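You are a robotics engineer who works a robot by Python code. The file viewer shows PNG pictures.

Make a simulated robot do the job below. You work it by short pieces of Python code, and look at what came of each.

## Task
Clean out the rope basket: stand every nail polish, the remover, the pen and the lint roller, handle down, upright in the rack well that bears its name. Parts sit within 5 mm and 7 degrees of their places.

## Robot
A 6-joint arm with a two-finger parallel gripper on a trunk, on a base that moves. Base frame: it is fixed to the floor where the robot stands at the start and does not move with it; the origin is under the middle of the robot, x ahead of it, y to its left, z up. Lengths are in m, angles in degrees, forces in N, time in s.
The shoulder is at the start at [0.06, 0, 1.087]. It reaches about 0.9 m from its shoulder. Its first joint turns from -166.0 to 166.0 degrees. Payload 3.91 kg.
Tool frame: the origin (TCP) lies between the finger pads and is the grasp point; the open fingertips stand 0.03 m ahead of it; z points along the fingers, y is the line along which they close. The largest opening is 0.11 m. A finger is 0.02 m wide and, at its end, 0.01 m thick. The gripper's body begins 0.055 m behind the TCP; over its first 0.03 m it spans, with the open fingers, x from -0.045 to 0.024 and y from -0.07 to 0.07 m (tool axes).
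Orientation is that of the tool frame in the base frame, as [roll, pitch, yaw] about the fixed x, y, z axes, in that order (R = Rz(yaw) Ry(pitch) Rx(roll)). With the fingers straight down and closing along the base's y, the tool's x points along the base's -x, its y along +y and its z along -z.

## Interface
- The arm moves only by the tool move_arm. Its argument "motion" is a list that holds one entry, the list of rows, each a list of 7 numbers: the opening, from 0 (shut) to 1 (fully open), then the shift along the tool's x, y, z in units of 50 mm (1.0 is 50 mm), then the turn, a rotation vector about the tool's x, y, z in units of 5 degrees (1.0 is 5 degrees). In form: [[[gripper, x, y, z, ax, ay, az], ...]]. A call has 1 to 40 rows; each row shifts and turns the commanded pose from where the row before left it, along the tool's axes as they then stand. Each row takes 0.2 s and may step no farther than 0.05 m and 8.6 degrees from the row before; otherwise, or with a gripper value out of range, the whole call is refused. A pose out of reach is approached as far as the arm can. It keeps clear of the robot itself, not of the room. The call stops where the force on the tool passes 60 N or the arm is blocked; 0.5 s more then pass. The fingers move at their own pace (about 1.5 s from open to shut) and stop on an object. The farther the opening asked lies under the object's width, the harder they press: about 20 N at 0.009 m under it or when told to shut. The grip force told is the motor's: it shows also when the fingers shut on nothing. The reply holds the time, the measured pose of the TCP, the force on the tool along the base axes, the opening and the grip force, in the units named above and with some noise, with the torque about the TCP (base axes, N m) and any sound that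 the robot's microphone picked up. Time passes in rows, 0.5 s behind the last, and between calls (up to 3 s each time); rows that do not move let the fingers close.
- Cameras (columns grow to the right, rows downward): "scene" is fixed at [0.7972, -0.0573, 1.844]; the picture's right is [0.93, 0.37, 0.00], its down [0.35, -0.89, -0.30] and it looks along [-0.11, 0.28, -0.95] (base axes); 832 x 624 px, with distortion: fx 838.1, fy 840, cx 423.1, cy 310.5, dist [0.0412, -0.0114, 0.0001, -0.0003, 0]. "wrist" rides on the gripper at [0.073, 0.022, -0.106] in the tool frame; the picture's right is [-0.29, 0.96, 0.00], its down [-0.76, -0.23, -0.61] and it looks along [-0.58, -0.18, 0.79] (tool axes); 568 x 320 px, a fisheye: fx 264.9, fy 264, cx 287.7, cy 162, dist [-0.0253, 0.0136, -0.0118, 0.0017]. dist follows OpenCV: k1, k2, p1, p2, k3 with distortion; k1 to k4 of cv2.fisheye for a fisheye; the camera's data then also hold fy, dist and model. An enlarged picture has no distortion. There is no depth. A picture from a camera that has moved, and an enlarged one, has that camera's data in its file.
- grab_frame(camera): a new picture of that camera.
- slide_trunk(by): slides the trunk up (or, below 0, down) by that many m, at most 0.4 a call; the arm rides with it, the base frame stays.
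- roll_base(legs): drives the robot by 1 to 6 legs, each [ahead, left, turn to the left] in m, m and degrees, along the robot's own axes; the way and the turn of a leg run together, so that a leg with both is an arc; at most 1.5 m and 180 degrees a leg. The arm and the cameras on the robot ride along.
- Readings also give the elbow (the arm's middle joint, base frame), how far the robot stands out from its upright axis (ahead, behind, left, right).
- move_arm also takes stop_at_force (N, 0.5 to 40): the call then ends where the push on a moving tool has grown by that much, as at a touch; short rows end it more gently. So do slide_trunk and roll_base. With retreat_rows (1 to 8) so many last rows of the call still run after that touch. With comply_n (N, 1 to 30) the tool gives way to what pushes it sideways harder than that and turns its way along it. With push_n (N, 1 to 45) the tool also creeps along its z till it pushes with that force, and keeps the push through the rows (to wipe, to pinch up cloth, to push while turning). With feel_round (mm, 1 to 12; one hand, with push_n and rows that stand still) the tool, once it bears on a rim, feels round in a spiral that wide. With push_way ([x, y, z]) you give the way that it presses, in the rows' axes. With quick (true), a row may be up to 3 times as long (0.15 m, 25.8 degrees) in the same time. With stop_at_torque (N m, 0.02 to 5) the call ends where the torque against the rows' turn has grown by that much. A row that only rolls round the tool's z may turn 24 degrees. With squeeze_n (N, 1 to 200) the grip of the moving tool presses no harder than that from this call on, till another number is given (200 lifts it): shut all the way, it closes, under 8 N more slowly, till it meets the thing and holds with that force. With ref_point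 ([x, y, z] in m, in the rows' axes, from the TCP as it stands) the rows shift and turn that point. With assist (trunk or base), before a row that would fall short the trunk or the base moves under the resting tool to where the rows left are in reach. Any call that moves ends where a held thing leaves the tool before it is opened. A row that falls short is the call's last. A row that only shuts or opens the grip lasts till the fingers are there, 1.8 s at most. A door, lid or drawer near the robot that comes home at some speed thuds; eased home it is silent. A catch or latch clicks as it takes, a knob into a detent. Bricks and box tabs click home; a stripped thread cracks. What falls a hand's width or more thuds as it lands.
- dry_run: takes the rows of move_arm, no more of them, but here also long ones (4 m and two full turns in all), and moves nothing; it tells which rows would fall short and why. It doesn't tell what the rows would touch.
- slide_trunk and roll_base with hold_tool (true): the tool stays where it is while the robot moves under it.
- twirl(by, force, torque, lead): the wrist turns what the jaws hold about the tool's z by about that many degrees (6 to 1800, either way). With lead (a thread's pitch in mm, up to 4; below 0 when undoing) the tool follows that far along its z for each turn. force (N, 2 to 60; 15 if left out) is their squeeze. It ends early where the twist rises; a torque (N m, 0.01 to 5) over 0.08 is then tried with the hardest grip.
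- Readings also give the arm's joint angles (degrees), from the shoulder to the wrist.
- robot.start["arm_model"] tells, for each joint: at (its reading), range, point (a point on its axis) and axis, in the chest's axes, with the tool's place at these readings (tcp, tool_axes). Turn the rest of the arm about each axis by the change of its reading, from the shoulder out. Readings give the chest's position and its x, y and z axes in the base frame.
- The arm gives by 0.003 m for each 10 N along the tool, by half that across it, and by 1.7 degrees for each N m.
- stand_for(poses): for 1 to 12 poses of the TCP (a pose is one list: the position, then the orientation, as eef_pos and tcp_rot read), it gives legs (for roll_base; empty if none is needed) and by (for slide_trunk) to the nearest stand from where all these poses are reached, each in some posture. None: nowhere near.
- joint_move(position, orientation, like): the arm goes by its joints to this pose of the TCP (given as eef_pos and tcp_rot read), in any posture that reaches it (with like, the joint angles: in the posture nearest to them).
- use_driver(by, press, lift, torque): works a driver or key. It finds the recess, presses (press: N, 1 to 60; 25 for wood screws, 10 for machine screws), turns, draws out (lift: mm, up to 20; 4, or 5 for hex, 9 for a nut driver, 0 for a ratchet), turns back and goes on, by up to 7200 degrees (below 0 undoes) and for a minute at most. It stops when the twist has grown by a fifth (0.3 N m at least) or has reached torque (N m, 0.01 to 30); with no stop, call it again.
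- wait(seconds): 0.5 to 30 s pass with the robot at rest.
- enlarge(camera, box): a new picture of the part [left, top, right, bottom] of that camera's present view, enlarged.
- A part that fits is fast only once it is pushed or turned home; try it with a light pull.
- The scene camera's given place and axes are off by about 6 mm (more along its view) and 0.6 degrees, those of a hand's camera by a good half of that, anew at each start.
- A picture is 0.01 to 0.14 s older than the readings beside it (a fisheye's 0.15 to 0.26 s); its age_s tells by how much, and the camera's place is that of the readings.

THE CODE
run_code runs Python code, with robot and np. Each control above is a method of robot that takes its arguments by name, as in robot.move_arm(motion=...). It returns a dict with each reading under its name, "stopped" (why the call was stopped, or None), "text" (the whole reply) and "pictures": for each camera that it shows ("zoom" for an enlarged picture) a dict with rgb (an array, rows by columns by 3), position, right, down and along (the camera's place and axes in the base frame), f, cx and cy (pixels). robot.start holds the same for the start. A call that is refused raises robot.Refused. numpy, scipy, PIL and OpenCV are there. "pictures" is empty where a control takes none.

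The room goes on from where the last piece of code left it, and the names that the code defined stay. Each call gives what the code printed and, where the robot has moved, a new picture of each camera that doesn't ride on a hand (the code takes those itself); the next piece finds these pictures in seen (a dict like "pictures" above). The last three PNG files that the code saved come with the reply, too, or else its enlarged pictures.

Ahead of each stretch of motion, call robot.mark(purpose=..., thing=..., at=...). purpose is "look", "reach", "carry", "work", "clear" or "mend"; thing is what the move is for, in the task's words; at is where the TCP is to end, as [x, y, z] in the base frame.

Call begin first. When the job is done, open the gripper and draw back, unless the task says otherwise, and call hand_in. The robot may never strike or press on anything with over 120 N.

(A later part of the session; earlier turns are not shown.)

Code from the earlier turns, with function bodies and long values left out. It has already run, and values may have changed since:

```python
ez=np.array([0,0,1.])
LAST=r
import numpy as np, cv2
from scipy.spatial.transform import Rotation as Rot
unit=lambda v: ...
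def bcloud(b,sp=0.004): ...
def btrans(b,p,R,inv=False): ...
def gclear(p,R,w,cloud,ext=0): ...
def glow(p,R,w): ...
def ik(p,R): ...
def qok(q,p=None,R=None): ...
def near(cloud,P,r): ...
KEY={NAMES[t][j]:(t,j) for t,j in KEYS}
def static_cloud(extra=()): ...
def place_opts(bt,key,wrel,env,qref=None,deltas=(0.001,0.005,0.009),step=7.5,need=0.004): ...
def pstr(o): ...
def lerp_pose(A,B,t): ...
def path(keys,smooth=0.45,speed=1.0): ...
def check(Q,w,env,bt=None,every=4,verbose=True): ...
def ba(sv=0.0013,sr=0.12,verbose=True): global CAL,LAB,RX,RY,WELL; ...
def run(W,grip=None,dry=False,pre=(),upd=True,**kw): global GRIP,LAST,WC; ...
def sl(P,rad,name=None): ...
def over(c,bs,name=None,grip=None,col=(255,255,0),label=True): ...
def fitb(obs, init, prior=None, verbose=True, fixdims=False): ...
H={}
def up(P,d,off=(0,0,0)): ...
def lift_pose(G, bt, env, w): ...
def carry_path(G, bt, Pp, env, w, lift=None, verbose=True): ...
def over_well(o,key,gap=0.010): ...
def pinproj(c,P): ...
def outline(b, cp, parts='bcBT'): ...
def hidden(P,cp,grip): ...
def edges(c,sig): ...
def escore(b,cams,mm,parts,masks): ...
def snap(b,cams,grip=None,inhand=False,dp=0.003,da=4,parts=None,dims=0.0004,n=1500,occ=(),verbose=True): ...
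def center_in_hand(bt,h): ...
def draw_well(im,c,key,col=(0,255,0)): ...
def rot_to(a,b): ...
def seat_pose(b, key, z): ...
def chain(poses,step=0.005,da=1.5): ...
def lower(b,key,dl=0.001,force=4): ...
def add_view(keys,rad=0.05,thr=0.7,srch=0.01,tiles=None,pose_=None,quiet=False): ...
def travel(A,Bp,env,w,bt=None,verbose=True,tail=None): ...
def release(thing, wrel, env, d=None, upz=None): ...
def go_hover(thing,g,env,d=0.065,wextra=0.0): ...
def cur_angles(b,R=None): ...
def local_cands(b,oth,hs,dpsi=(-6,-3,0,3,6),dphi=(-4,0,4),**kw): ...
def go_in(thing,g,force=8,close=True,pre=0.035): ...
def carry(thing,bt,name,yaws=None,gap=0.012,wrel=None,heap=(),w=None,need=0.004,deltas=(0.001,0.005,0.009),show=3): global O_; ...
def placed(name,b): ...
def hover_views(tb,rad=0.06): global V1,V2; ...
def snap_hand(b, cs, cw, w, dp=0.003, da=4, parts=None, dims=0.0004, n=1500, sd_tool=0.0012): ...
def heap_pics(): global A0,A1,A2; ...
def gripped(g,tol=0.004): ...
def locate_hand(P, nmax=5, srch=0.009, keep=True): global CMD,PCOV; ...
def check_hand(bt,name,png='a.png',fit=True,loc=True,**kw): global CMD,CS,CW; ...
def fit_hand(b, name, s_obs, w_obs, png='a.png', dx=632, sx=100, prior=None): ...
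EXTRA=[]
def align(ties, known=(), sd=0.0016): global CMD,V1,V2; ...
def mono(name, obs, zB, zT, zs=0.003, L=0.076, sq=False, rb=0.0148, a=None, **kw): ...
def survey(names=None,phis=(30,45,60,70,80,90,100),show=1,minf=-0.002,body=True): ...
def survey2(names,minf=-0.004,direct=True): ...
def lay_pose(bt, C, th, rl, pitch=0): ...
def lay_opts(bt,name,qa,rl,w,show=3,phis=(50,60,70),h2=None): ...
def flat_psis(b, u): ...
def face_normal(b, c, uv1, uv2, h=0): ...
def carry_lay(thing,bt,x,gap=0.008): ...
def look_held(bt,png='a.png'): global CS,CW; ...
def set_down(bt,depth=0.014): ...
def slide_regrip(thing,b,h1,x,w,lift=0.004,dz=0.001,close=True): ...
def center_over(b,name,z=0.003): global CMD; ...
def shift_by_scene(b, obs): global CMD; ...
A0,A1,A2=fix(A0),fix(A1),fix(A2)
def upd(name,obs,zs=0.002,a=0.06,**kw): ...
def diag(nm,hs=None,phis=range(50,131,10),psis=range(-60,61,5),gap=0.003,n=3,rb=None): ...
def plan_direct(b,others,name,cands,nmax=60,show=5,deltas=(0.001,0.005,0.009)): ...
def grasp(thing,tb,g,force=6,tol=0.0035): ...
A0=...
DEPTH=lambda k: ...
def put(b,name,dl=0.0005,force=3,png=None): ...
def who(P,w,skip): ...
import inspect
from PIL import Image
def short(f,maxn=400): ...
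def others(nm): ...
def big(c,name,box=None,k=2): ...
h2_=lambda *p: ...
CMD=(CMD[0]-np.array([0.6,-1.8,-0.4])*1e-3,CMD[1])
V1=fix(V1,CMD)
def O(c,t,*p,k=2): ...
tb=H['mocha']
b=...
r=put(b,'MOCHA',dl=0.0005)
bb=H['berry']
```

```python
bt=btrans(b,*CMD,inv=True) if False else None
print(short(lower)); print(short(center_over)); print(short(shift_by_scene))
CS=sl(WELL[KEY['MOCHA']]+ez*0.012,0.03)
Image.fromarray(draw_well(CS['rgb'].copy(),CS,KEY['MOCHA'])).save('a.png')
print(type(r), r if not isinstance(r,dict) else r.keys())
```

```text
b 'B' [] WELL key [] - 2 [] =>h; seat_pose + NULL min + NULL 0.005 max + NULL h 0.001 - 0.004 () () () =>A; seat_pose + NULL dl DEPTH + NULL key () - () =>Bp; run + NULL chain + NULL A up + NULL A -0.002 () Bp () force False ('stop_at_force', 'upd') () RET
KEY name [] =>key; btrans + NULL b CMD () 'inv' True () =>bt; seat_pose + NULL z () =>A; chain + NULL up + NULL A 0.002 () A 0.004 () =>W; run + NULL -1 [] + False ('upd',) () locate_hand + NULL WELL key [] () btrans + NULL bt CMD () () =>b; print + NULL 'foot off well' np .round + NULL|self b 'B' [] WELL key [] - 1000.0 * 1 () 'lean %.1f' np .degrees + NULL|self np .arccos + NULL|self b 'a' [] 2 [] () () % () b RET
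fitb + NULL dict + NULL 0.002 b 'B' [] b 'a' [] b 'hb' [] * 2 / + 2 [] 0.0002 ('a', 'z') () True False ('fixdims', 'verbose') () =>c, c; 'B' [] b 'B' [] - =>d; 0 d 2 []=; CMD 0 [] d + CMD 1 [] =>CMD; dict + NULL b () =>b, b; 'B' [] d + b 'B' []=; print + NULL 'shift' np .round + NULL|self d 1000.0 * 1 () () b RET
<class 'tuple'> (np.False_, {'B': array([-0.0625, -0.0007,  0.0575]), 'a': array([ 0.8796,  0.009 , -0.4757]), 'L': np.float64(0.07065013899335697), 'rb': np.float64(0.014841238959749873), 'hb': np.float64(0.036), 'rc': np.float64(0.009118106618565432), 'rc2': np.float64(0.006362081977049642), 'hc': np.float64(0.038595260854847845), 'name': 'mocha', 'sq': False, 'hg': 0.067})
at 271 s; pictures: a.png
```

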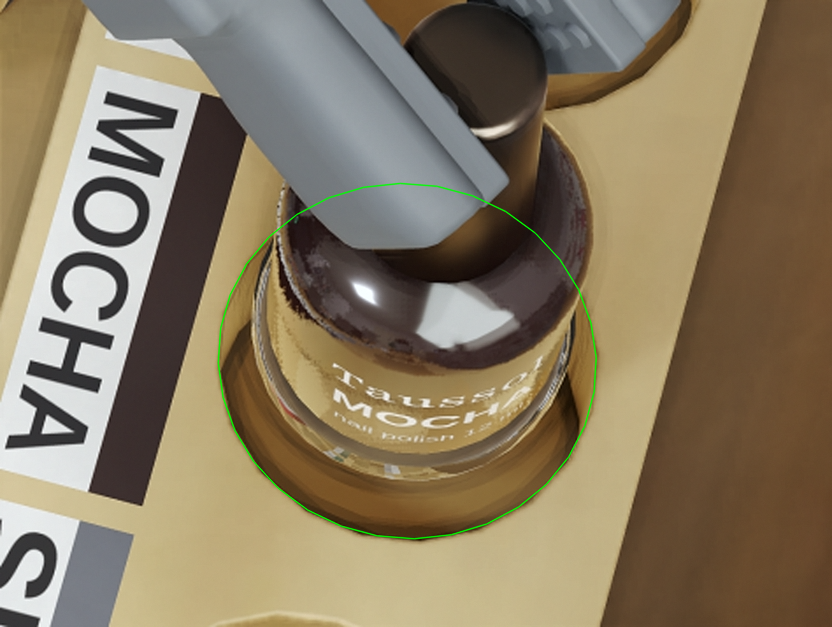

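```python
bt=r[1]; b=btrans(bt,*CMD)
key=KEY['MOCHA']
dz=b['B'][2]-(WELL[key][2]+0.0003)
b=dict(b,B=b['B']-b['a']*dz,L=b['L']+dz,rb=0.0153,hb=b['hb']+dz,hc=b['hc']+dz)
b=shift_by_scene(b,[(CS,'b0a',(410,480),(300,435),(515,440),(253,330),(573,335))])
print(np.round((b['B']-WELL[key])*1e3,1))
robot.mark(purpose='mend',thing='MOCHA nail polish',at=(CMD[0]+np.array([-.002,-.003,-.018])).tolist())
bt=btrans(b,*CMD,inv=True)
A=seat_pose(bt,key,0.002); Bp=seat_pose(bt,key,0.0005-0.018)
print(np.round((A[0]-CMD[0])*1e3,1))
ok=run(chain([A,up(A,-0.002),Bp]),stop_at_force=3,upd=False)
b2=btrans(bt,*CMD); print('foot',np.round((b2['B']-WELL[key])*1e3,1))
CS=sl(WELL[key]+ez*0.012,0.04,'a.png'); print(short(placed))
```

```text
shift [-2.9  1.6  0. ]
[-0.6  2.9  0.3]
[-1120.9   295.6   187.4]
t 279.1 stop: None | p [0.5205, 0.3738, 0.9627] F [0.3, 0.2, -0.8] w 0.0131 gf 19.8 q [-80, 52, 124, -80, 81, 3] cz 1.0879
    dev mm [-0.2 -2.  -0.1] deg [-0.25  0.25  0.03]
t 288.1 stop: None | p [0.3303, 0.4257, 0.9964] F [-0.7, 0.5, -0.9] w 0.0131 gf 19.6 q [-115, 59, 109, -48, 107, 5] cz 1.0869
    dev mm [ 1.5 -0.9  1.7] deg [-0.09  0.25  0.2 ]
t 290.5 stop: None | p [0.2835, 0.4368, 1.0005] F [-0.2, -0.8, -0.4] w 0.0131 gf 20.1 q [-121, 62, 103, -43, 115, 5] cz 1.0869
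    out of reach, approached as far as the arm can: row 11 (row 11: joint 5 at its end (1 is at the shoulder); short by 0.007 m and 1.0 degrees)
   !! dev mm [145.5 -40.2 -26.3] deg [-0.27 15.53  0.28]
foot [-372.8  114.6  108.1]
KEY name [] =>k; dict + NULL b () =>c; WELL k [] ez DEPTH + NULL k () * - c 'B' []=; ez .copy + NULL|self () c 'a' []=; 'name' []=; c 'sq' [] IF 0.0165 c 'rb' []=; c PLACED name []=;
at 290 s; pictures: scene, a.png
```

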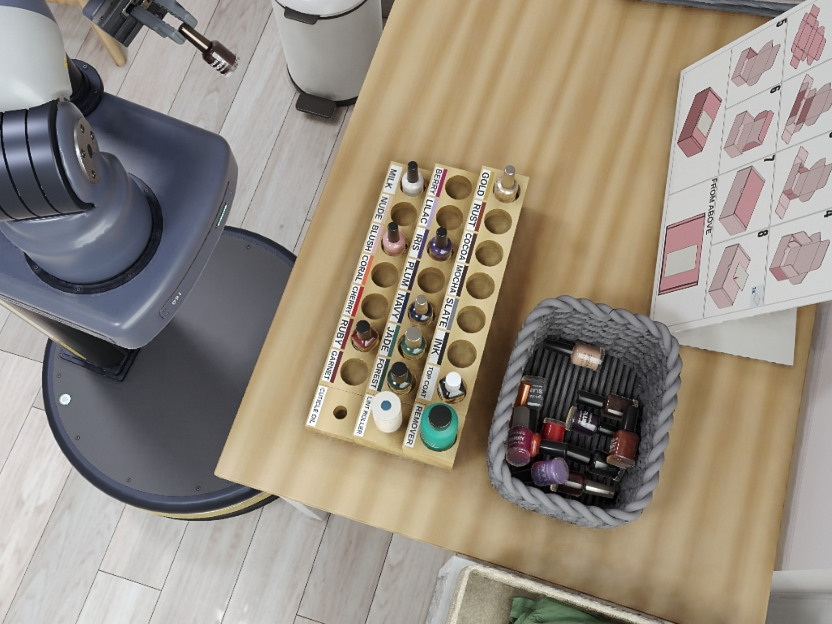

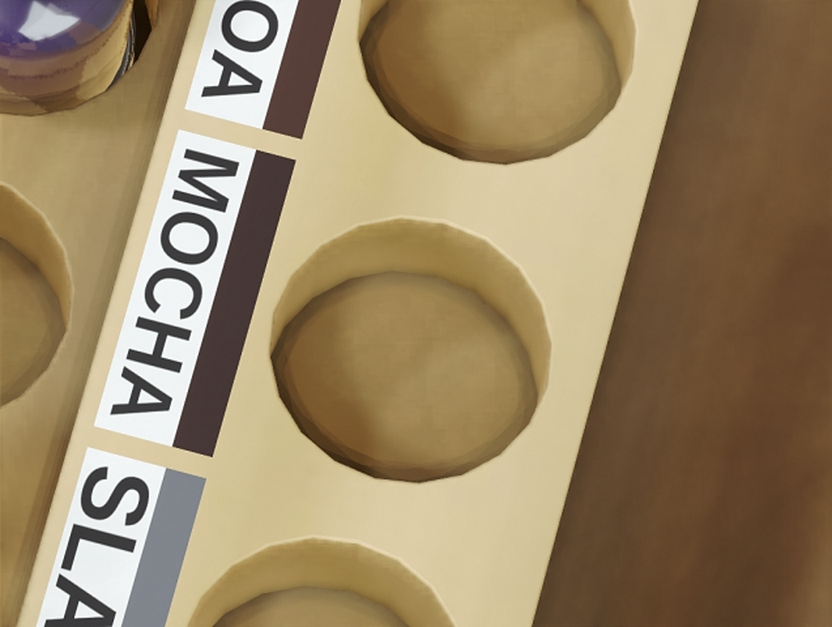

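```python
print(CMD[0],LAST['eef_pos'],LAST['width'],np.round(ik(*CMD)),LAST['joint angles'])
print(short(seat_pose)); print(short(over_well))
Rk=sl(np.array([0.665,0.33,0.83]),0.11,'a.png')
b=look_held(bt,'b.png')
env=static_cloud(EXTRA)
os_=place_opts(bt,key,0.021,env,qref=ik(*CMD))
os_=[o for o in os_ if -40<=o['yaw']<=-15]
for o in os_[:3]: print(pstr(o))
```

```text
[0.2843 0.436  1.0001] [0.2835, 0.4368, 1.0005] 0.0131 [-121.   62.  102.  -43.  115.    5.] [-120.8, 61.8, 0.0, 102.6, -43.4, 115.1, 5.2]
btrans + NULL b CMD () 'inv' True () =>bt; rot_to + NULL b 'a' [] ez () CMD 1 [] @ =>R; WELL key [] ez z * + 'B' [] @ - R RET
o 'p' [] ez DEPTH + NULL key () o 'dl' [] - gap + * + o 'R' [] RET
yaw-38 dl1 df15.0 db15.0 wd0.38 q[-41, 53, 103, -88, 60, -28] sc10.9
yaw-30 dl1 df15.0 db15.0 wd0.36 q[-40, 52, 108, -98, 57, -24] sc10.9
yaw-22 dl1 df15.0 db15.0 wd0.33 q[-39, 51, 112, -110, 54, -19] sc10.9
at 290 s; pictures: a.png, b.png
```

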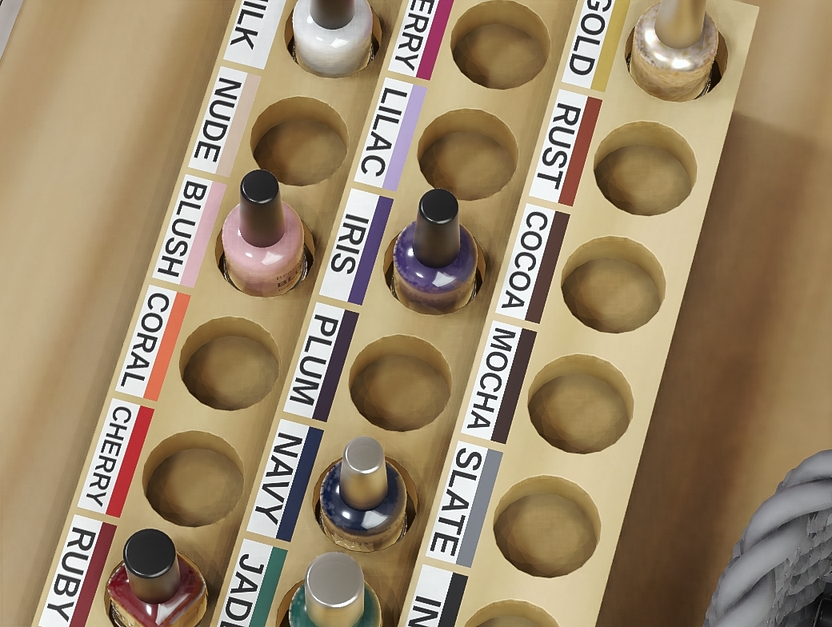

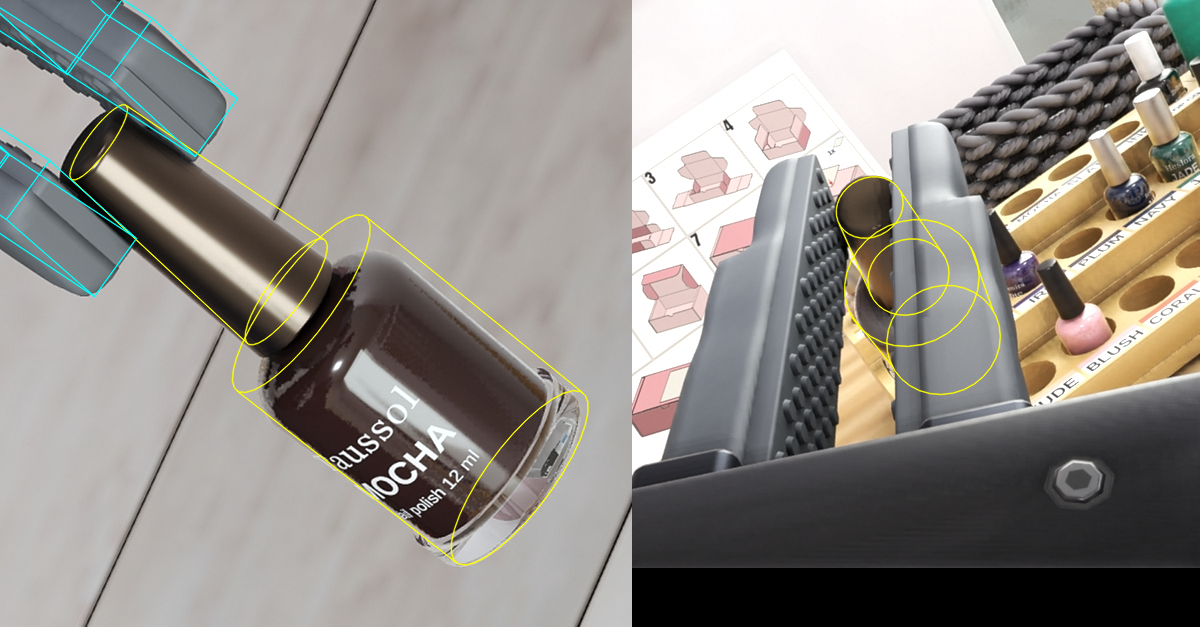

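```python
_run0=run
def run(W,grip=None,dry=False,pre=(),upd=True,**kw):
    if not dry and 'stop_at_force' in kw:
        pts=[CMD[0]]+[w[0] for w in W]
        Ln=sum(np.linalg.norm(a-b_) for a,b_ in zip(pts[:-1],pts[1:]))
        assert Ln<0.13,'touch move too long: %.3f'%Ln
    return _run0(W,grip,dry,pre,upd,**kw)
o=os_[1]
Pp=over_well(o,key,0.022); Pu=up(Pp,0.03)
print(Pp[0])
W,Q=path([CMD,Pu+('j',),Pp+('l',)])
print(len(W)); wr,bad=check(Q,0.014,env,bt)
tail=[up(Pp,-d) for d in (0.006,0.01,0.012,0.012)]
if min(wr)>0.008 and not bad and run(W,dry=True):
    robot.mark(purpose='mend',thing='MOCHA nail polish',at=o['p'].tolist())
    run(W+tail)
    b=check_hand(bt,'MOCHA',fit=False)
```

```text
[0.7129 0.3249 0.9523]
13
clear finger 15.0@0.00 body 15.0@0.00 held 15.0@0.00 arm 135.3@0.00 badq 2
at 290 s; pictures: none, as the robot has not moved
```

```python
print([ (np.round(ik(*w_[:2])).tolist(), bool(qok(ik(*w_[:2]),w_[:2]))) for w_ in W])
if run(W,dry=True):
    robot.mark(purpose='mend',thing='MOCHA nail polish',at=o['p'].tolist())
    run(W+tail)
    b=check_hand(bt,'MOCHA',fit=False)
```

```text
Traceback (most recent call last):
  File "code142", line 1, in <module>
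    print([ (np.round(ik(*w_[:2])).tolist(), bool(qok(ik(*w_[:2]),w_[:2]))) for w_ in W])
                                                  ~~~^^^^^^^^^^^^^^^^^^^^
TypeError: 'NoneType' object is not subscriptable
at 290 s; pictures: none, as the robot has not moved
```

```python
print(short(qok)); print(short(ik))
for w_ in W:
    q=ik(w_[0],w_[1]); print(np.round(w_[0],3),None if q is None else np.round(q))
run(W,dry=True)
```

```text
q IF abs + NULL q 0 [] () 120 bool(<) IF q 1 [] 112 bool(<) IF 5 q 2 [] bool(<) IF 146 bool(<) IF abs + NULL q 3 [] () 150 bool(<) IF 14 q 4 [] bool(<) IF 110 bool(<) IF abs + NULL q 5 [] () 165 bool(<) IFT p None IFT wdist + NULL () 0.215 > RET
Rz + NULL np .radians + NULL|self HEAD () () =>Rh, Rh; .T p CHEST - @ =>pc, Rh; .T R @ =>Rc; pc 0.205 Rc None None 2 [] * - np .array + NULL|self (0.0595, 0, 0) () - =>wv; np .hypot + NULL|self wv 0 [] wv 1 [] () =>r; np .hypot + NULL|self 2 [] () =>d; * LU LU * - LF LF * - 2 LU * LF * / =>c; abs + NULL c () 1 bool(>) IF np .arccos + NULL|self c () =>g, g; aF aU - - =>q4; np .arctan2 + NULL|self 2 [] () np .arctan2 + NULL|self LF np .sin + NULL|self g () * LU LF np .cos + NULL|self g () * + () - aU - =>q2; np .arctan2 + NULL|self wv 1 [] wv 0 [] () =>yaw; Rz + NULL yaw () Ry + NULL + () @ .T Rc @ =>M; np .degrees + NULL|self yaw neg np .arctan2 + NULL|self M (1, 2) [] M (0, 2) [] () np .arccos + NULL|self np .clip + NULL|self M (2, 2) [] -1 1 () () np .arctan2 + NULL|self M (2, 1) [] M (2, 0) [] neg () () RET
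[0.301 0.442 0.997] [-118.   61.  103.  -45.  113.    4.]
[0.334 0.451 0.992] [-112.   60.  103.  -48.  109.    1.]
[0.377 0.459 0.985] [-105.   58.  104.  -53.  103.   -3.]
[0.42  0.462 0.98 ] [-98.  56. 104. -57.  98.  -7.]
[0.464 0.461 0.976] [-90.  54. 105. -61.  93. -10.]
[0.507 0.454 0.973] [-83.  52. 106. -66.  87. -14.]
[0.549 0.443 0.971] [-76.  50. 106. -70.  82. -18.]
[0.59  0.427 0.971] [-68.  48. 107. -75.  76. -22.]
[0.628 0.406 0.972] [-61.  46. 108. -79.  71. -26.]
[0.663 0.379 0.975] [-53.  44. 108. -84.  65. -29.]
[0.694 0.349 0.978] [-46.  42. 109. -88.  60. -33.]
[0.711 0.328 0.967] [-41.  43. 109. -92.  56. -33.]
[0.713 0.325 0.952] [-40.  45. 109. -94.  56. -30.]
dry 13 every row is in reach
at 290 s; pictures: scene
```

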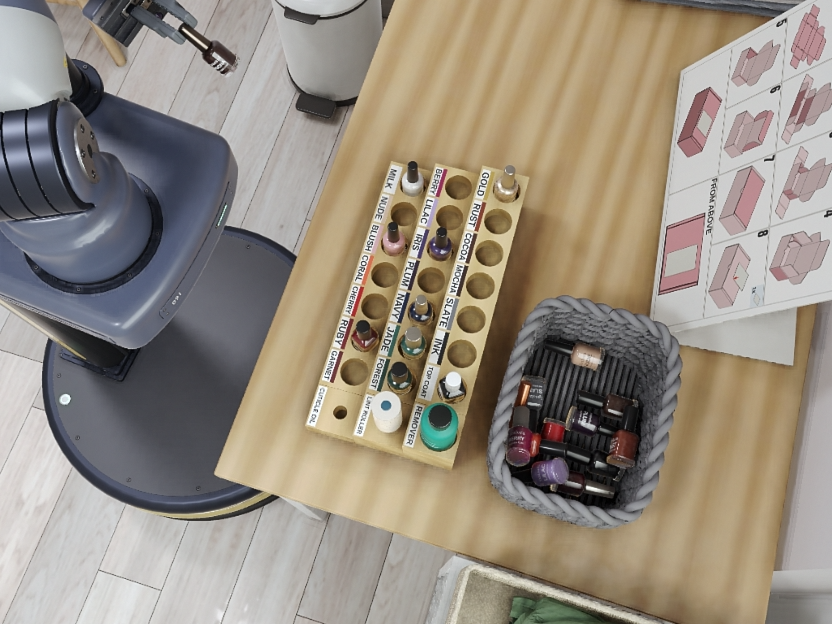

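```python
robot.mark(purpose='mend',thing='MOCHA nail polish',at=o['p'].tolist())
run(W+[up(Pp,-d) for d in (0.008,0.014,0.017,0.017)])
b=check_hand(bt,'MOCHA',fit=False)
```

```text
t 294.6 stop: None | p [0.714, 0.3256, 0.9372] F [0.6, 0.1, -1.1] w 0.013 gf 19.8 q [-40, 48, 108, -96, 56, -28] cz 1.087
    dev mm [ 1.2 -0.8  1.3] deg [-0.51  0.14  0.08]
labels 9 cost 0.2 hand-cmd [ 0.5 -0.1 -0.6] hand-meas [ 0.4 -0.  -0.8] sd [0.3 0.3 0.5]
foot off well [ 1.4 -1.4  5.6] lean 0.5
at 295 s; pictures: scene, a.png
```

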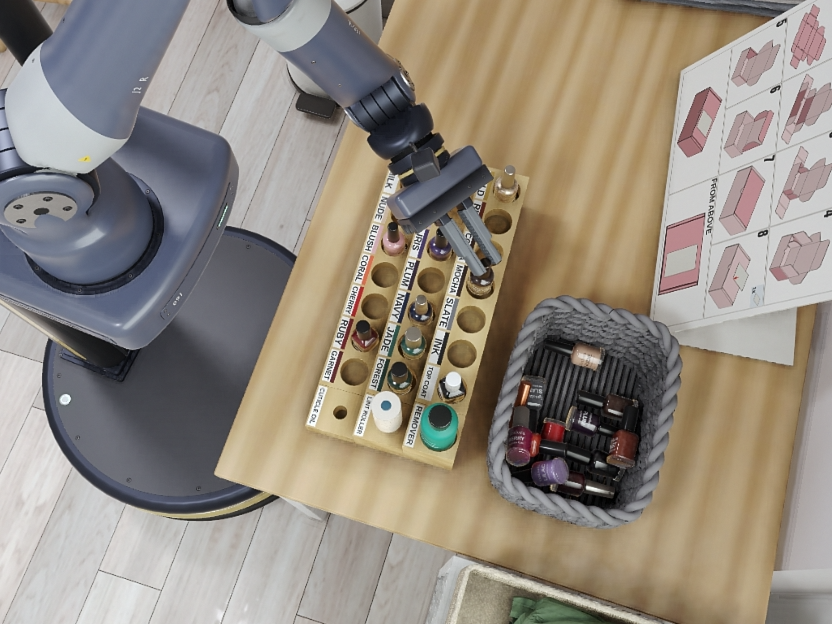

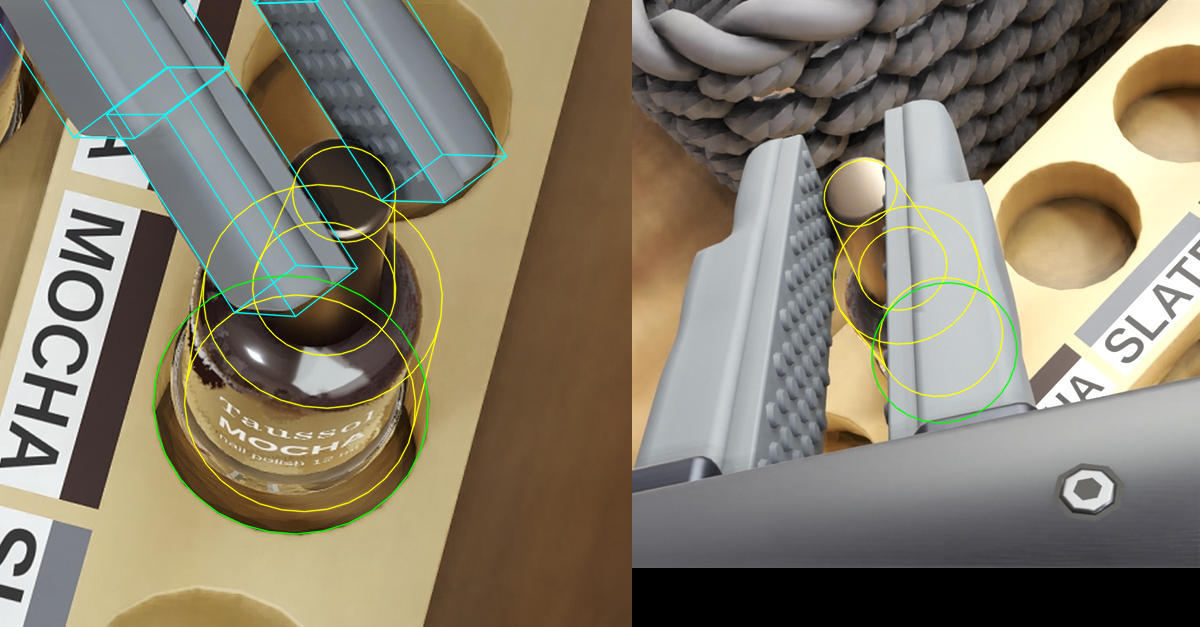

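```python
b=fit_hand(b,'MOCHA',[('c1a',(338,139),(391,185),(297,163),(347,238)),('b0a',(292,492),(212,464),(368,466),(405,395),(171,385)),('bs',(421,310),(190,300)),('cs',(388,260))],
   [('c1a',(827,193),(860,159),(858,225),(880,165))],prior=dict(rb=0.0003,L=0.0005,B=0.002))
```

```text
mocha B[0.7302 0.3145 0.8515] T[0.732  0.3138 0.9251] elev88 L73.7 rb15.2 hb39.1 rc9.3/6.3 hc41.8 cost 5.9 sdB [0.3 0.5 0.7] sda [0.4 0.3]
foot off well [-0.8 -0.   6.5] lean 1.5
at 295 s; pictures: a.png
```

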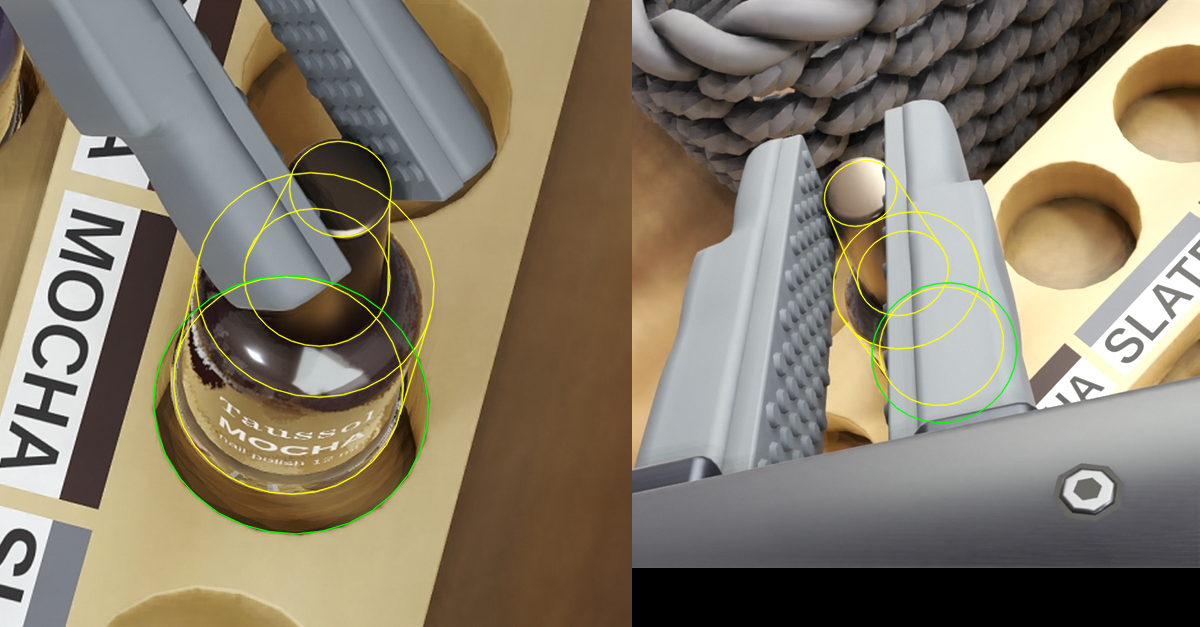

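```python
robot.mark(purpose='carry',thing='MOCHA nail polish',at=(CMD[0]-ez*0.024).tolist())
r=put(b,'MOCHA',dl=0.0,png='a.png')
print(r[0])
```

```text
t 296.6 stop: None | p [0.711, 0.3245, 0.9115] F [0.3, 0.3, -0.7] w 0.013 gf 19.8 q [-41, 53, 108, -99, 58, -22] cz 1.087
    dev mm [-2.  -1.2  0.6] deg [ 0.08 -0.12  0.1 ]
foot [  0.   0. -18.]
True
at 297 s; pictures: scene, a.png
```

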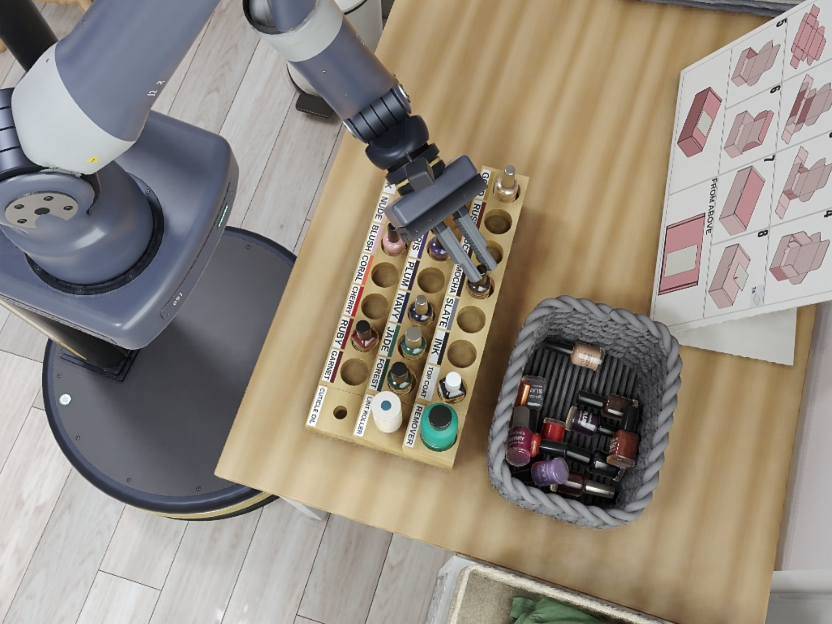

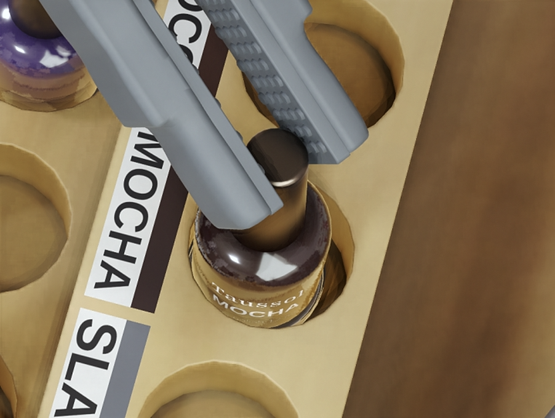

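```python
def e2e_pose(b,tau,sgn,s,off=0.0,tilt=0.0):
    a=b['a']; n=unit(-ez+a*a[2]); m=np.cross(a,n); t=np.radians(tau)
    z=n*np.cos(t)+m*np.sin(t); y=sgn*a; x=np.cross(y,z)
    R=np.c_[x,y,z]
    M=b['B']+a*(b['L']/2+off)
    if tilt: R=Rot.from_rotvec(x*np.radians(tilt)).as_matrix()@R
    return M-R[:,2]*s,R
def e2e_cands(nm,taus,s=0.023,gap=0.005,offs=(0,),tilts=(0,),n=8):
    b=H[nm]; out=[]
    oc=np.vstack([bcloud(v) for k,v in H.items() if k!=nm]).astype('f4') if len(H)>1 else np.array([[5.,5,5]],'f4')
    st=near(static_cloud(),b['B']+ez*0.08,0.3)
    for tau in taus:
      for sgn in (1,-1):
        for off in offs:
          for tl in tilts:
            p,R=e2e_pose(b,tau,sgn,s,off,tl); w=min(0.11,b['L']+2*gap+2*abs(off))
            q=ik(p,R)
            if q is None or not qok(q,(p,R)): continue
            f1=min(gclear(p-R[:,2]*d,R,w,st)[0] for d in(0,.01,.02,.04,.06)); b1=min(gclear(p-R[:,2]*d,R,w,st)[1] for d in(0,.01,.02,.04,.06))
            f2=min(gclear(p-R[:,2]*d,R,w,oc)[0] for d in(0,.008,.016))
            out.append(dict(p=p,R=R,w=w,tau=tau,sgn=sgn,off=off,tl=tl,fs=f1,db=b1,fo=f2,q=q,h=b['L']/2,r=b['L']/2,s=s,sc=min(f1,0.006)*1e3+min(b1,0.008)*1e3+min(f2,0.005)*1e3-abs(tau)*0.02-abs(tl)*0.1))
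    out.sort(key=lambda g:-g['sc'])
    for g in out[:n]: print('tau',g['tau'],'sgn',g['sgn'],'off',g['off'],'tl',g['tl'],'w%.0f fs%.1f db%.1f fo%.1f'%(g['w']*1e3,g['fs']*1e3,g['db']*1e3,g['fo']*1e3),np.round(g['q']),'sc%.1f'%g['sc'])
    return out
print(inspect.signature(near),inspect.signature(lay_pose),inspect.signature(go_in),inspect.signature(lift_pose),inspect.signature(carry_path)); print(short(go_in)); print(short(go_hover)); print(short(gripped)); print(short(release))
cs=e2e_cands('rust',range(-35,36,5))
```

```text
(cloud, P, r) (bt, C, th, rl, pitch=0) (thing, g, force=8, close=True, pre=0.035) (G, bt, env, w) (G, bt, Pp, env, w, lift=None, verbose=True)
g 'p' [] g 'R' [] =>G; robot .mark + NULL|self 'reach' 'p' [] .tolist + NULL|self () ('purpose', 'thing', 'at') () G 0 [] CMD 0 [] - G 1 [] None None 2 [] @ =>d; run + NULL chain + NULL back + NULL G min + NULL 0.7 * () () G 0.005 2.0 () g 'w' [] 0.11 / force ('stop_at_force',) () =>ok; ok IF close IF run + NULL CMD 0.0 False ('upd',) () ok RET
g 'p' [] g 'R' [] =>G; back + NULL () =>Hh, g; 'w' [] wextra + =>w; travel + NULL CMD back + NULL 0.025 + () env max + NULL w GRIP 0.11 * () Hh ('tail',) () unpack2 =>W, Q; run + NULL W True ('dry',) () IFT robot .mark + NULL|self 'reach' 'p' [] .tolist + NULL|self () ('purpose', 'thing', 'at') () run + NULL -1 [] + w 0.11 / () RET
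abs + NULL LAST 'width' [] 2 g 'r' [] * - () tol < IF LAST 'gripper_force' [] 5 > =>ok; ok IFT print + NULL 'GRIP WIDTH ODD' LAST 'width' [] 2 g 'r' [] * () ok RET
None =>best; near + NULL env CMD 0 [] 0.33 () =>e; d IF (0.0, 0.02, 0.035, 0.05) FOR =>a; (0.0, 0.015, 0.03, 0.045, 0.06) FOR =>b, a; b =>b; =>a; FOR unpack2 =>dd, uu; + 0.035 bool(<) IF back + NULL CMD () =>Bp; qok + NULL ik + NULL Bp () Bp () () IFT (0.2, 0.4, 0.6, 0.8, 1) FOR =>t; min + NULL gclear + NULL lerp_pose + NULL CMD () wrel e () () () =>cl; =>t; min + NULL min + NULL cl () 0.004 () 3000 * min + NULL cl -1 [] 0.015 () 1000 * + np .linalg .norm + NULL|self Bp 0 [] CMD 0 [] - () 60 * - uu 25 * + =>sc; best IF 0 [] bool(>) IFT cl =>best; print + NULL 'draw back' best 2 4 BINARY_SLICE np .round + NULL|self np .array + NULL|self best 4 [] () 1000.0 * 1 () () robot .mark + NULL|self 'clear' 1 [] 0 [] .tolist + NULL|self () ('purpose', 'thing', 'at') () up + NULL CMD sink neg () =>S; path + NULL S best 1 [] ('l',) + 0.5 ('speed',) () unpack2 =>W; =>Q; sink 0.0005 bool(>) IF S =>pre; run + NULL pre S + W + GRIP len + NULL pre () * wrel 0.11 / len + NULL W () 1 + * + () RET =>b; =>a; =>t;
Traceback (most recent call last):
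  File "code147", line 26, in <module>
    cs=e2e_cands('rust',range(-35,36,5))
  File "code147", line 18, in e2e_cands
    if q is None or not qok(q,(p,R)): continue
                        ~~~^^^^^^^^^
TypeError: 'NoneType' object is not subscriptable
at 297 s; pictures: none, as the robot has not moved
```

```python
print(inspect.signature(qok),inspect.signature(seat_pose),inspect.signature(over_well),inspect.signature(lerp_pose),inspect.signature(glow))
def e2e_cands(nm,taus,s=0.023,gap=0.005,offs=(0,),tilts=(0,),n=8):
    b=H[nm]; out=[]
    oc=np.vstack([bcloud(v) for k,v in H.items() if k!=nm]).astype('f4') if len(H)>1 else np.array([[5.,5,5]],'f4')
    st=near(static_cloud(),b['B']+ez*0.08,0.3)
    for tau in taus:
      for sgn in (1,-1):
        for off in offs:
          for tl in tilts:
            p,R=e2e_pose(b,tau,sgn,s,off,tl); w=min(0.11,b['L']+2*gap+2*abs(off))
            q=ik(p,R)
            if q is None or not qok(q,p,R): continue
            c=np.array([gclear(p-R[:,2]*d,R,w,st) for d in(0,.01,.02,.04,.06)]); f1,b1=c.min(0)
            f2=min(gclear(p-R[:,2]*d,R,w,oc)[0] for d in(0,.008,.016))
            out.append(dict(p=p,R=R,w=w,tau=tau,sgn=sgn,off=off,tl=tl,fs=f1,db=b1,fo=f2,q=q,h=b['L']/2,r=b['L']/2,s=s,sc=min(f1,0.006)*1e3+min(b1,0.008)*1e3+min(f2,0.005)*1e3-abs(tau)*0.02-abs(tl)*0.1))
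    out.sort(key=lambda g:-g['sc'])
    for g in out[:n]: print('tau',g['tau'],'sgn',g['sgn'],'off',g['off'],'tl',g['tl'],'w%.0f fs%.1f db%.1f fo%.1f'%(g['w']*1e3,g['fs']*1e3,g['db']*1e3,g['fo']*1e3),np.round(g['q']),'sc%.1f'%g['sc'])
    return out
cs=e2e_cands('rust',range(-35,36,5),n=12)
```

```text
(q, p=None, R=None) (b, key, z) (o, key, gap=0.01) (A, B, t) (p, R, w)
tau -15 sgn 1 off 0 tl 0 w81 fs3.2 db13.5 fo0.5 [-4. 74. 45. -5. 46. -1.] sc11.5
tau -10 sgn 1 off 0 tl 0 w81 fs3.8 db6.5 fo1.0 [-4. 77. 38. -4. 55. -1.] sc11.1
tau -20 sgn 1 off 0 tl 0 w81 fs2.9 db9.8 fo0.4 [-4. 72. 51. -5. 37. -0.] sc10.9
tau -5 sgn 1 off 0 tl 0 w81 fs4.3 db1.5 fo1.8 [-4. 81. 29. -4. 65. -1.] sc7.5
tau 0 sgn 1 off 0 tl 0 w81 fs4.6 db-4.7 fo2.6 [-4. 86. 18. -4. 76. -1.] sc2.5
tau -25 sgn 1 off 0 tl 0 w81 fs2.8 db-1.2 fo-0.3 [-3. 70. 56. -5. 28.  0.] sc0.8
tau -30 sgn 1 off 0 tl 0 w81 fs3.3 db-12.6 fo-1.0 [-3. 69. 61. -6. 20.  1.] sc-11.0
at 297 s; pictures: none, as the robot has not moved
```

```python
cs=e2e_cands('rust',[-13],s=0.0245)
g=cs[0]; tb=H['rust']
release('MOCHA nail polish',0.024,static_cloud())
go_hover('RUST nail polish',g,static_cloud(list(H.values())),d=0.06)
hover_views(tb,0.06)
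over(V1,[H[k] for k in('rust','cocoa','ink','plum')],'b.png',grip=(g['p'],g['R'],g['w']),label=False)
big(V1,'c.png')
```

```text
tau -13 sgn 1 off 0 tl 0 w81 fs3.7 db11.5 fo2.0 [-4. 75. 42. -5. 50. -1.] sc13.4
draw back (0.02, 0.015) [ 5.4  6.6  9.  13.4 15. ]
t 298.0 stop: None | p [0.6955, 0.3344, 0.9363] F [-0.1, 0.0, 0.4] w 0.0241 gf 0.1 q [-44, 48, 110, -95, 59, -25] cz 1.087
    dev mm [-2.5  0.1  1.2] deg [ 0.06  0.03 -0.03]
rows 21 clear finger 15.0@0.00 body 15.0@0.00 held 15.0@0.00 arm 112.9@0.24 badq 0
dry 21 every row is in reach
t 302.7 stop: None | p [0.9407, 0.2143, 0.8904] F [0.2, 0.3, -0.5] w 0.0812 gf 0.1 q [-4, 66, 49, -4, 52, -1] cz 1.0869
    dev mm [-3.2 -2.5  0.5] deg [ 0.12  0.22 -0.14]
at 303 s; pictures: scene, a.png, b.png, c.png
```

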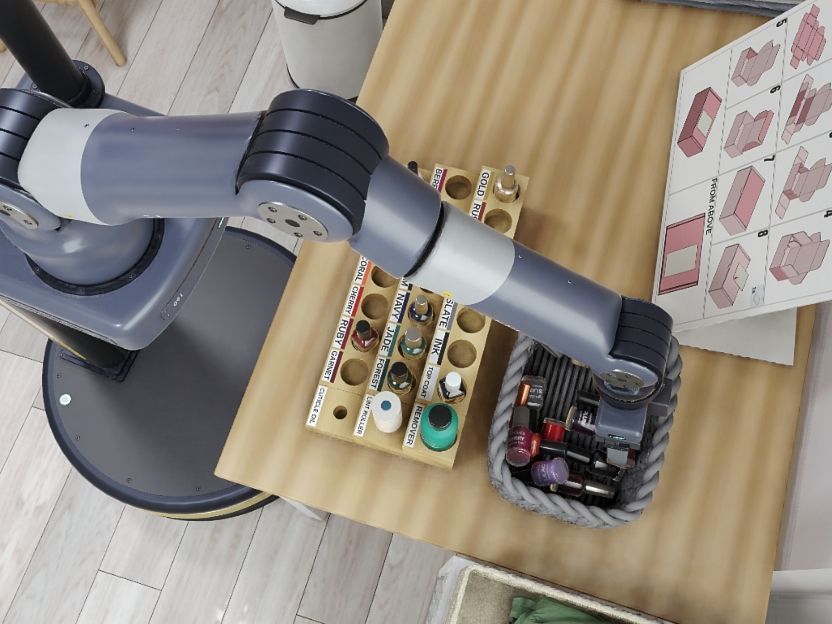

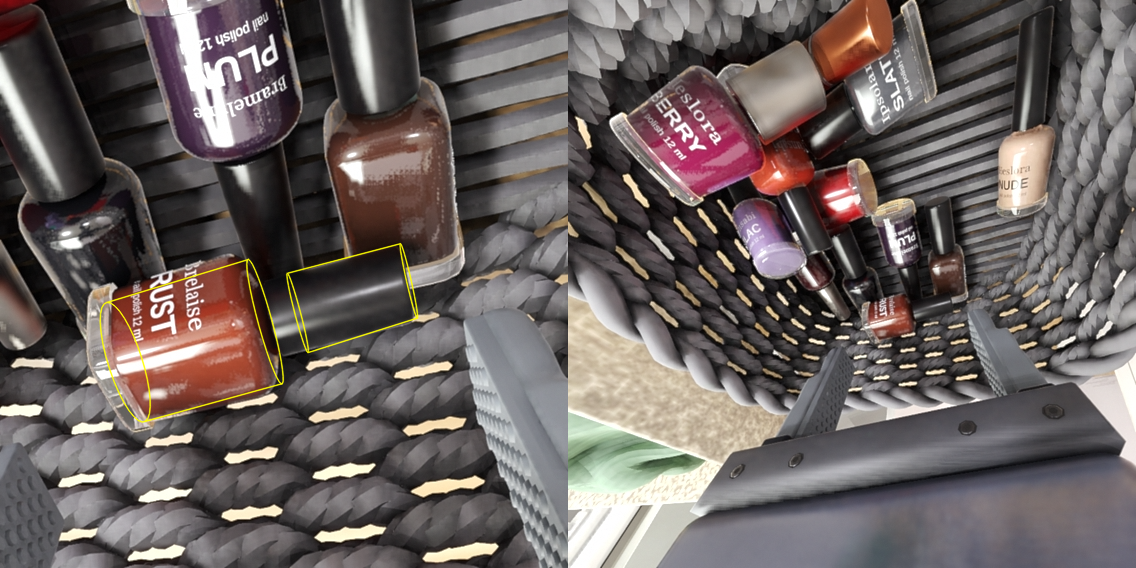

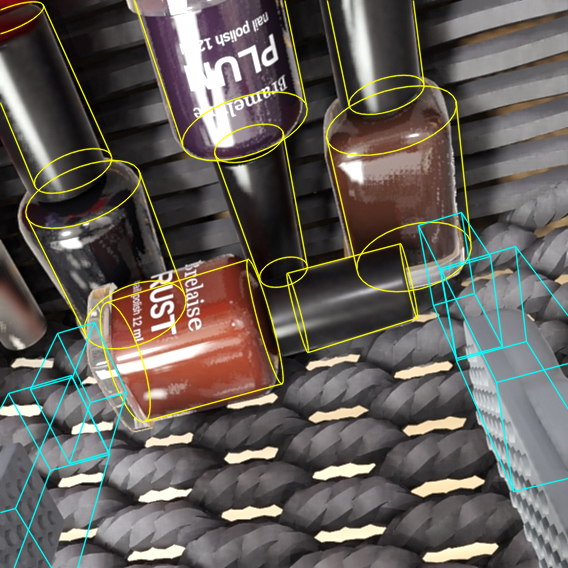

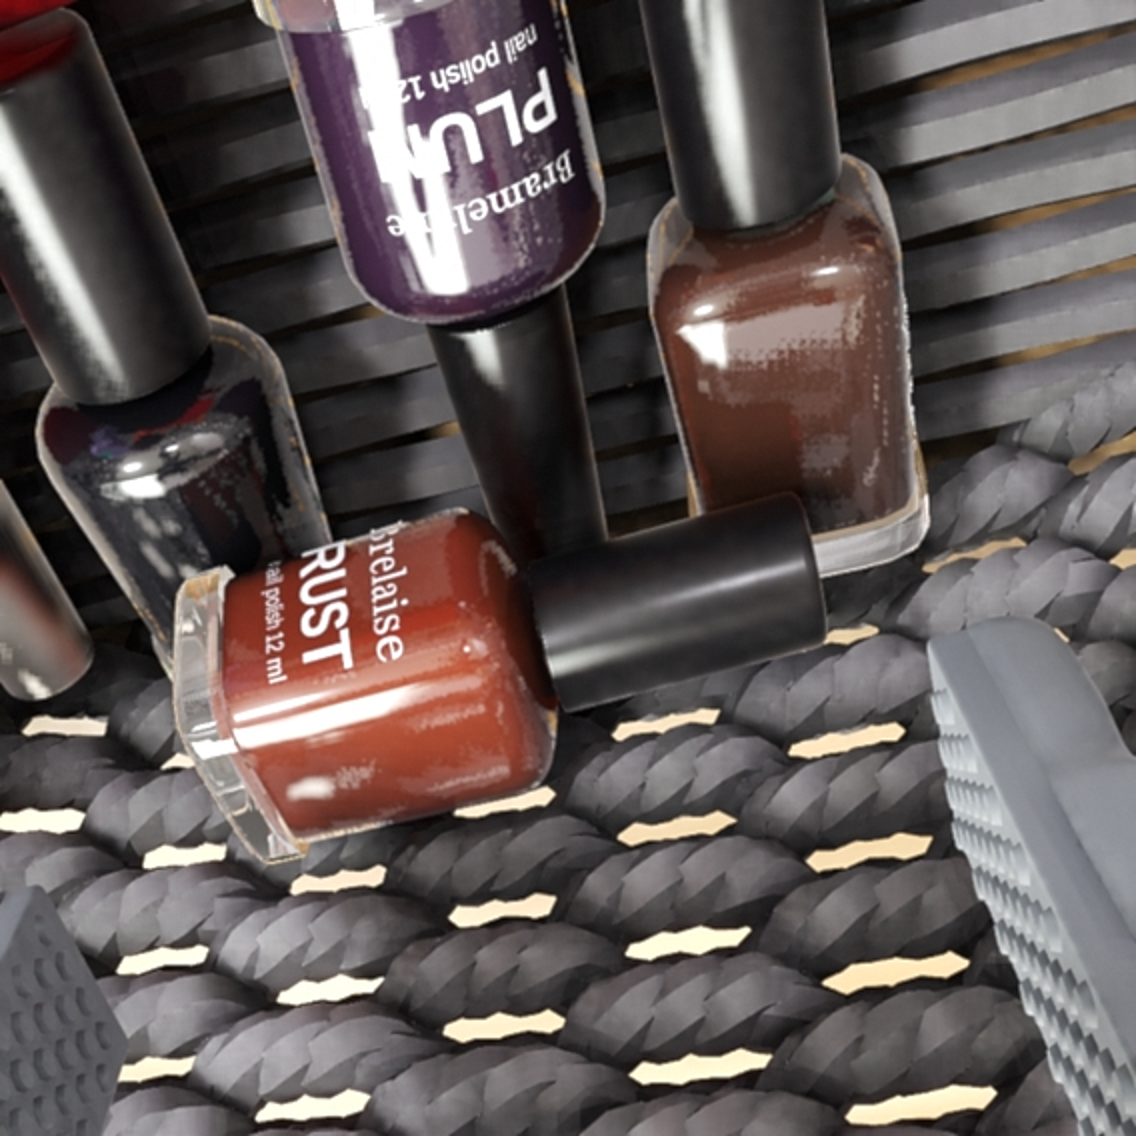

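```python
H['plum']['sq']=False
tb=fitb([(A0,'b0',(558,455)),(A1,'c1',(632,490),(724,505)),(A1,'cs',(620,560),(713,580)),O(V1,'b0',(178,590),(275,862)),O(V1,'c1',(797,493),(825,642)),O(V1,'c0',(530,565),(563,710))],H['rust'],dict(a=0.1,L=0.004))
H['rust']=tb
cs=e2e_cands('rust',[-15,-13,-11],s=0.0245,gap=0.0045)
g=cs[0]
over(V1,[tb],'b.png',grip=(g['p'],g['R'],g['w']),label=False)
```

```text
rust B[0.9659 0.175  0.8121] T[0.9603 0.2471 0.8053] elev-5 L72.6 rb15.0 hb36.0 rc8.6/8.6 hc40.7 cost 1.7 sdB [0.6 0.7 1.2] sda [0.7 1.5]
tau -11 sgn 1 off 0 tl 0 w82 fs3.7 db8.3 fo3.0 [-4. 76. 40. -6. 53.  2.] sc14.5
tau -13 sgn 1 off 0 tl 0 w82 fs3.6 db10.9 fo2.7 [-4. 75. 43. -7. 50.  2.] sc14.1
tau -15 sgn 1 off 0 tl 0 w82 fs3.6 db13.6 fo2.4 [-4. 74. 45. -7. 46.  3.] sc13.8
at 303 s; pictures: b.png
```

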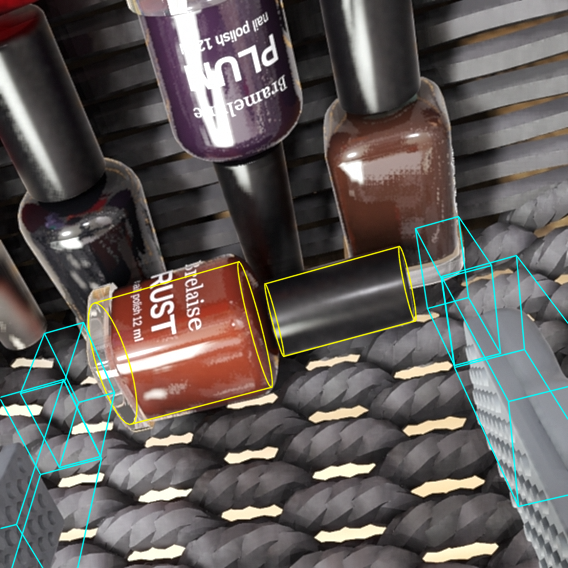

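```python
u=face_normal(tb,V1,(94,371),(136,431)); print('top normal',np.round(u,3))
cs=e2e_cands('rust',[-12],s=0.0235,gap=0.005)
g=cs[0]
ok=go_in('RUST nail polish',g,force=6,close=False)
sh=(g['p']-CMD[0])@g['R'][:,2]; print('short',sh*1e3)
if sh<0.003:
    run([CMD],0.0,upd=False)
    b=look_held(btrans(tb,*CMD,inv=True))
```

```text
edge 25.7
top normal [-0.969 -0.053  0.24 ]
tau -12 sgn 1 off 0 tl 0 w83 fs3.3 db8.9 fo1.9 [-4. 75. 41. -6. 52.  2.] sc12.9
t 305.6 stop: None | p [0.9599, 0.2163, 0.8322] F [-0.1, 0.7, 2.0] w 0.0823 gf 0.4 q [-4, 75, 41, -6, 51, 3] cz 1.0869
    dev mm [1.5 2.9 0.6] deg [ 0.16 -0.24 -0.16]
short 0.2805206488687458
t 310.8 stop: None | p [0.9602, 0.2161, 0.8319] F [-2.8, 0.1, 1.8] w 0.0733 gf 19.7 q [-5, 75, 41, -7, 52, 3] cz 1.0869
    mean force: [-2.38, -0.02, 1.62]
    dev mm [ 1.3  1.6 -0.6] deg [-0.08  0.09 -0.21]
at 312 s; pictures: scene, a.png
```

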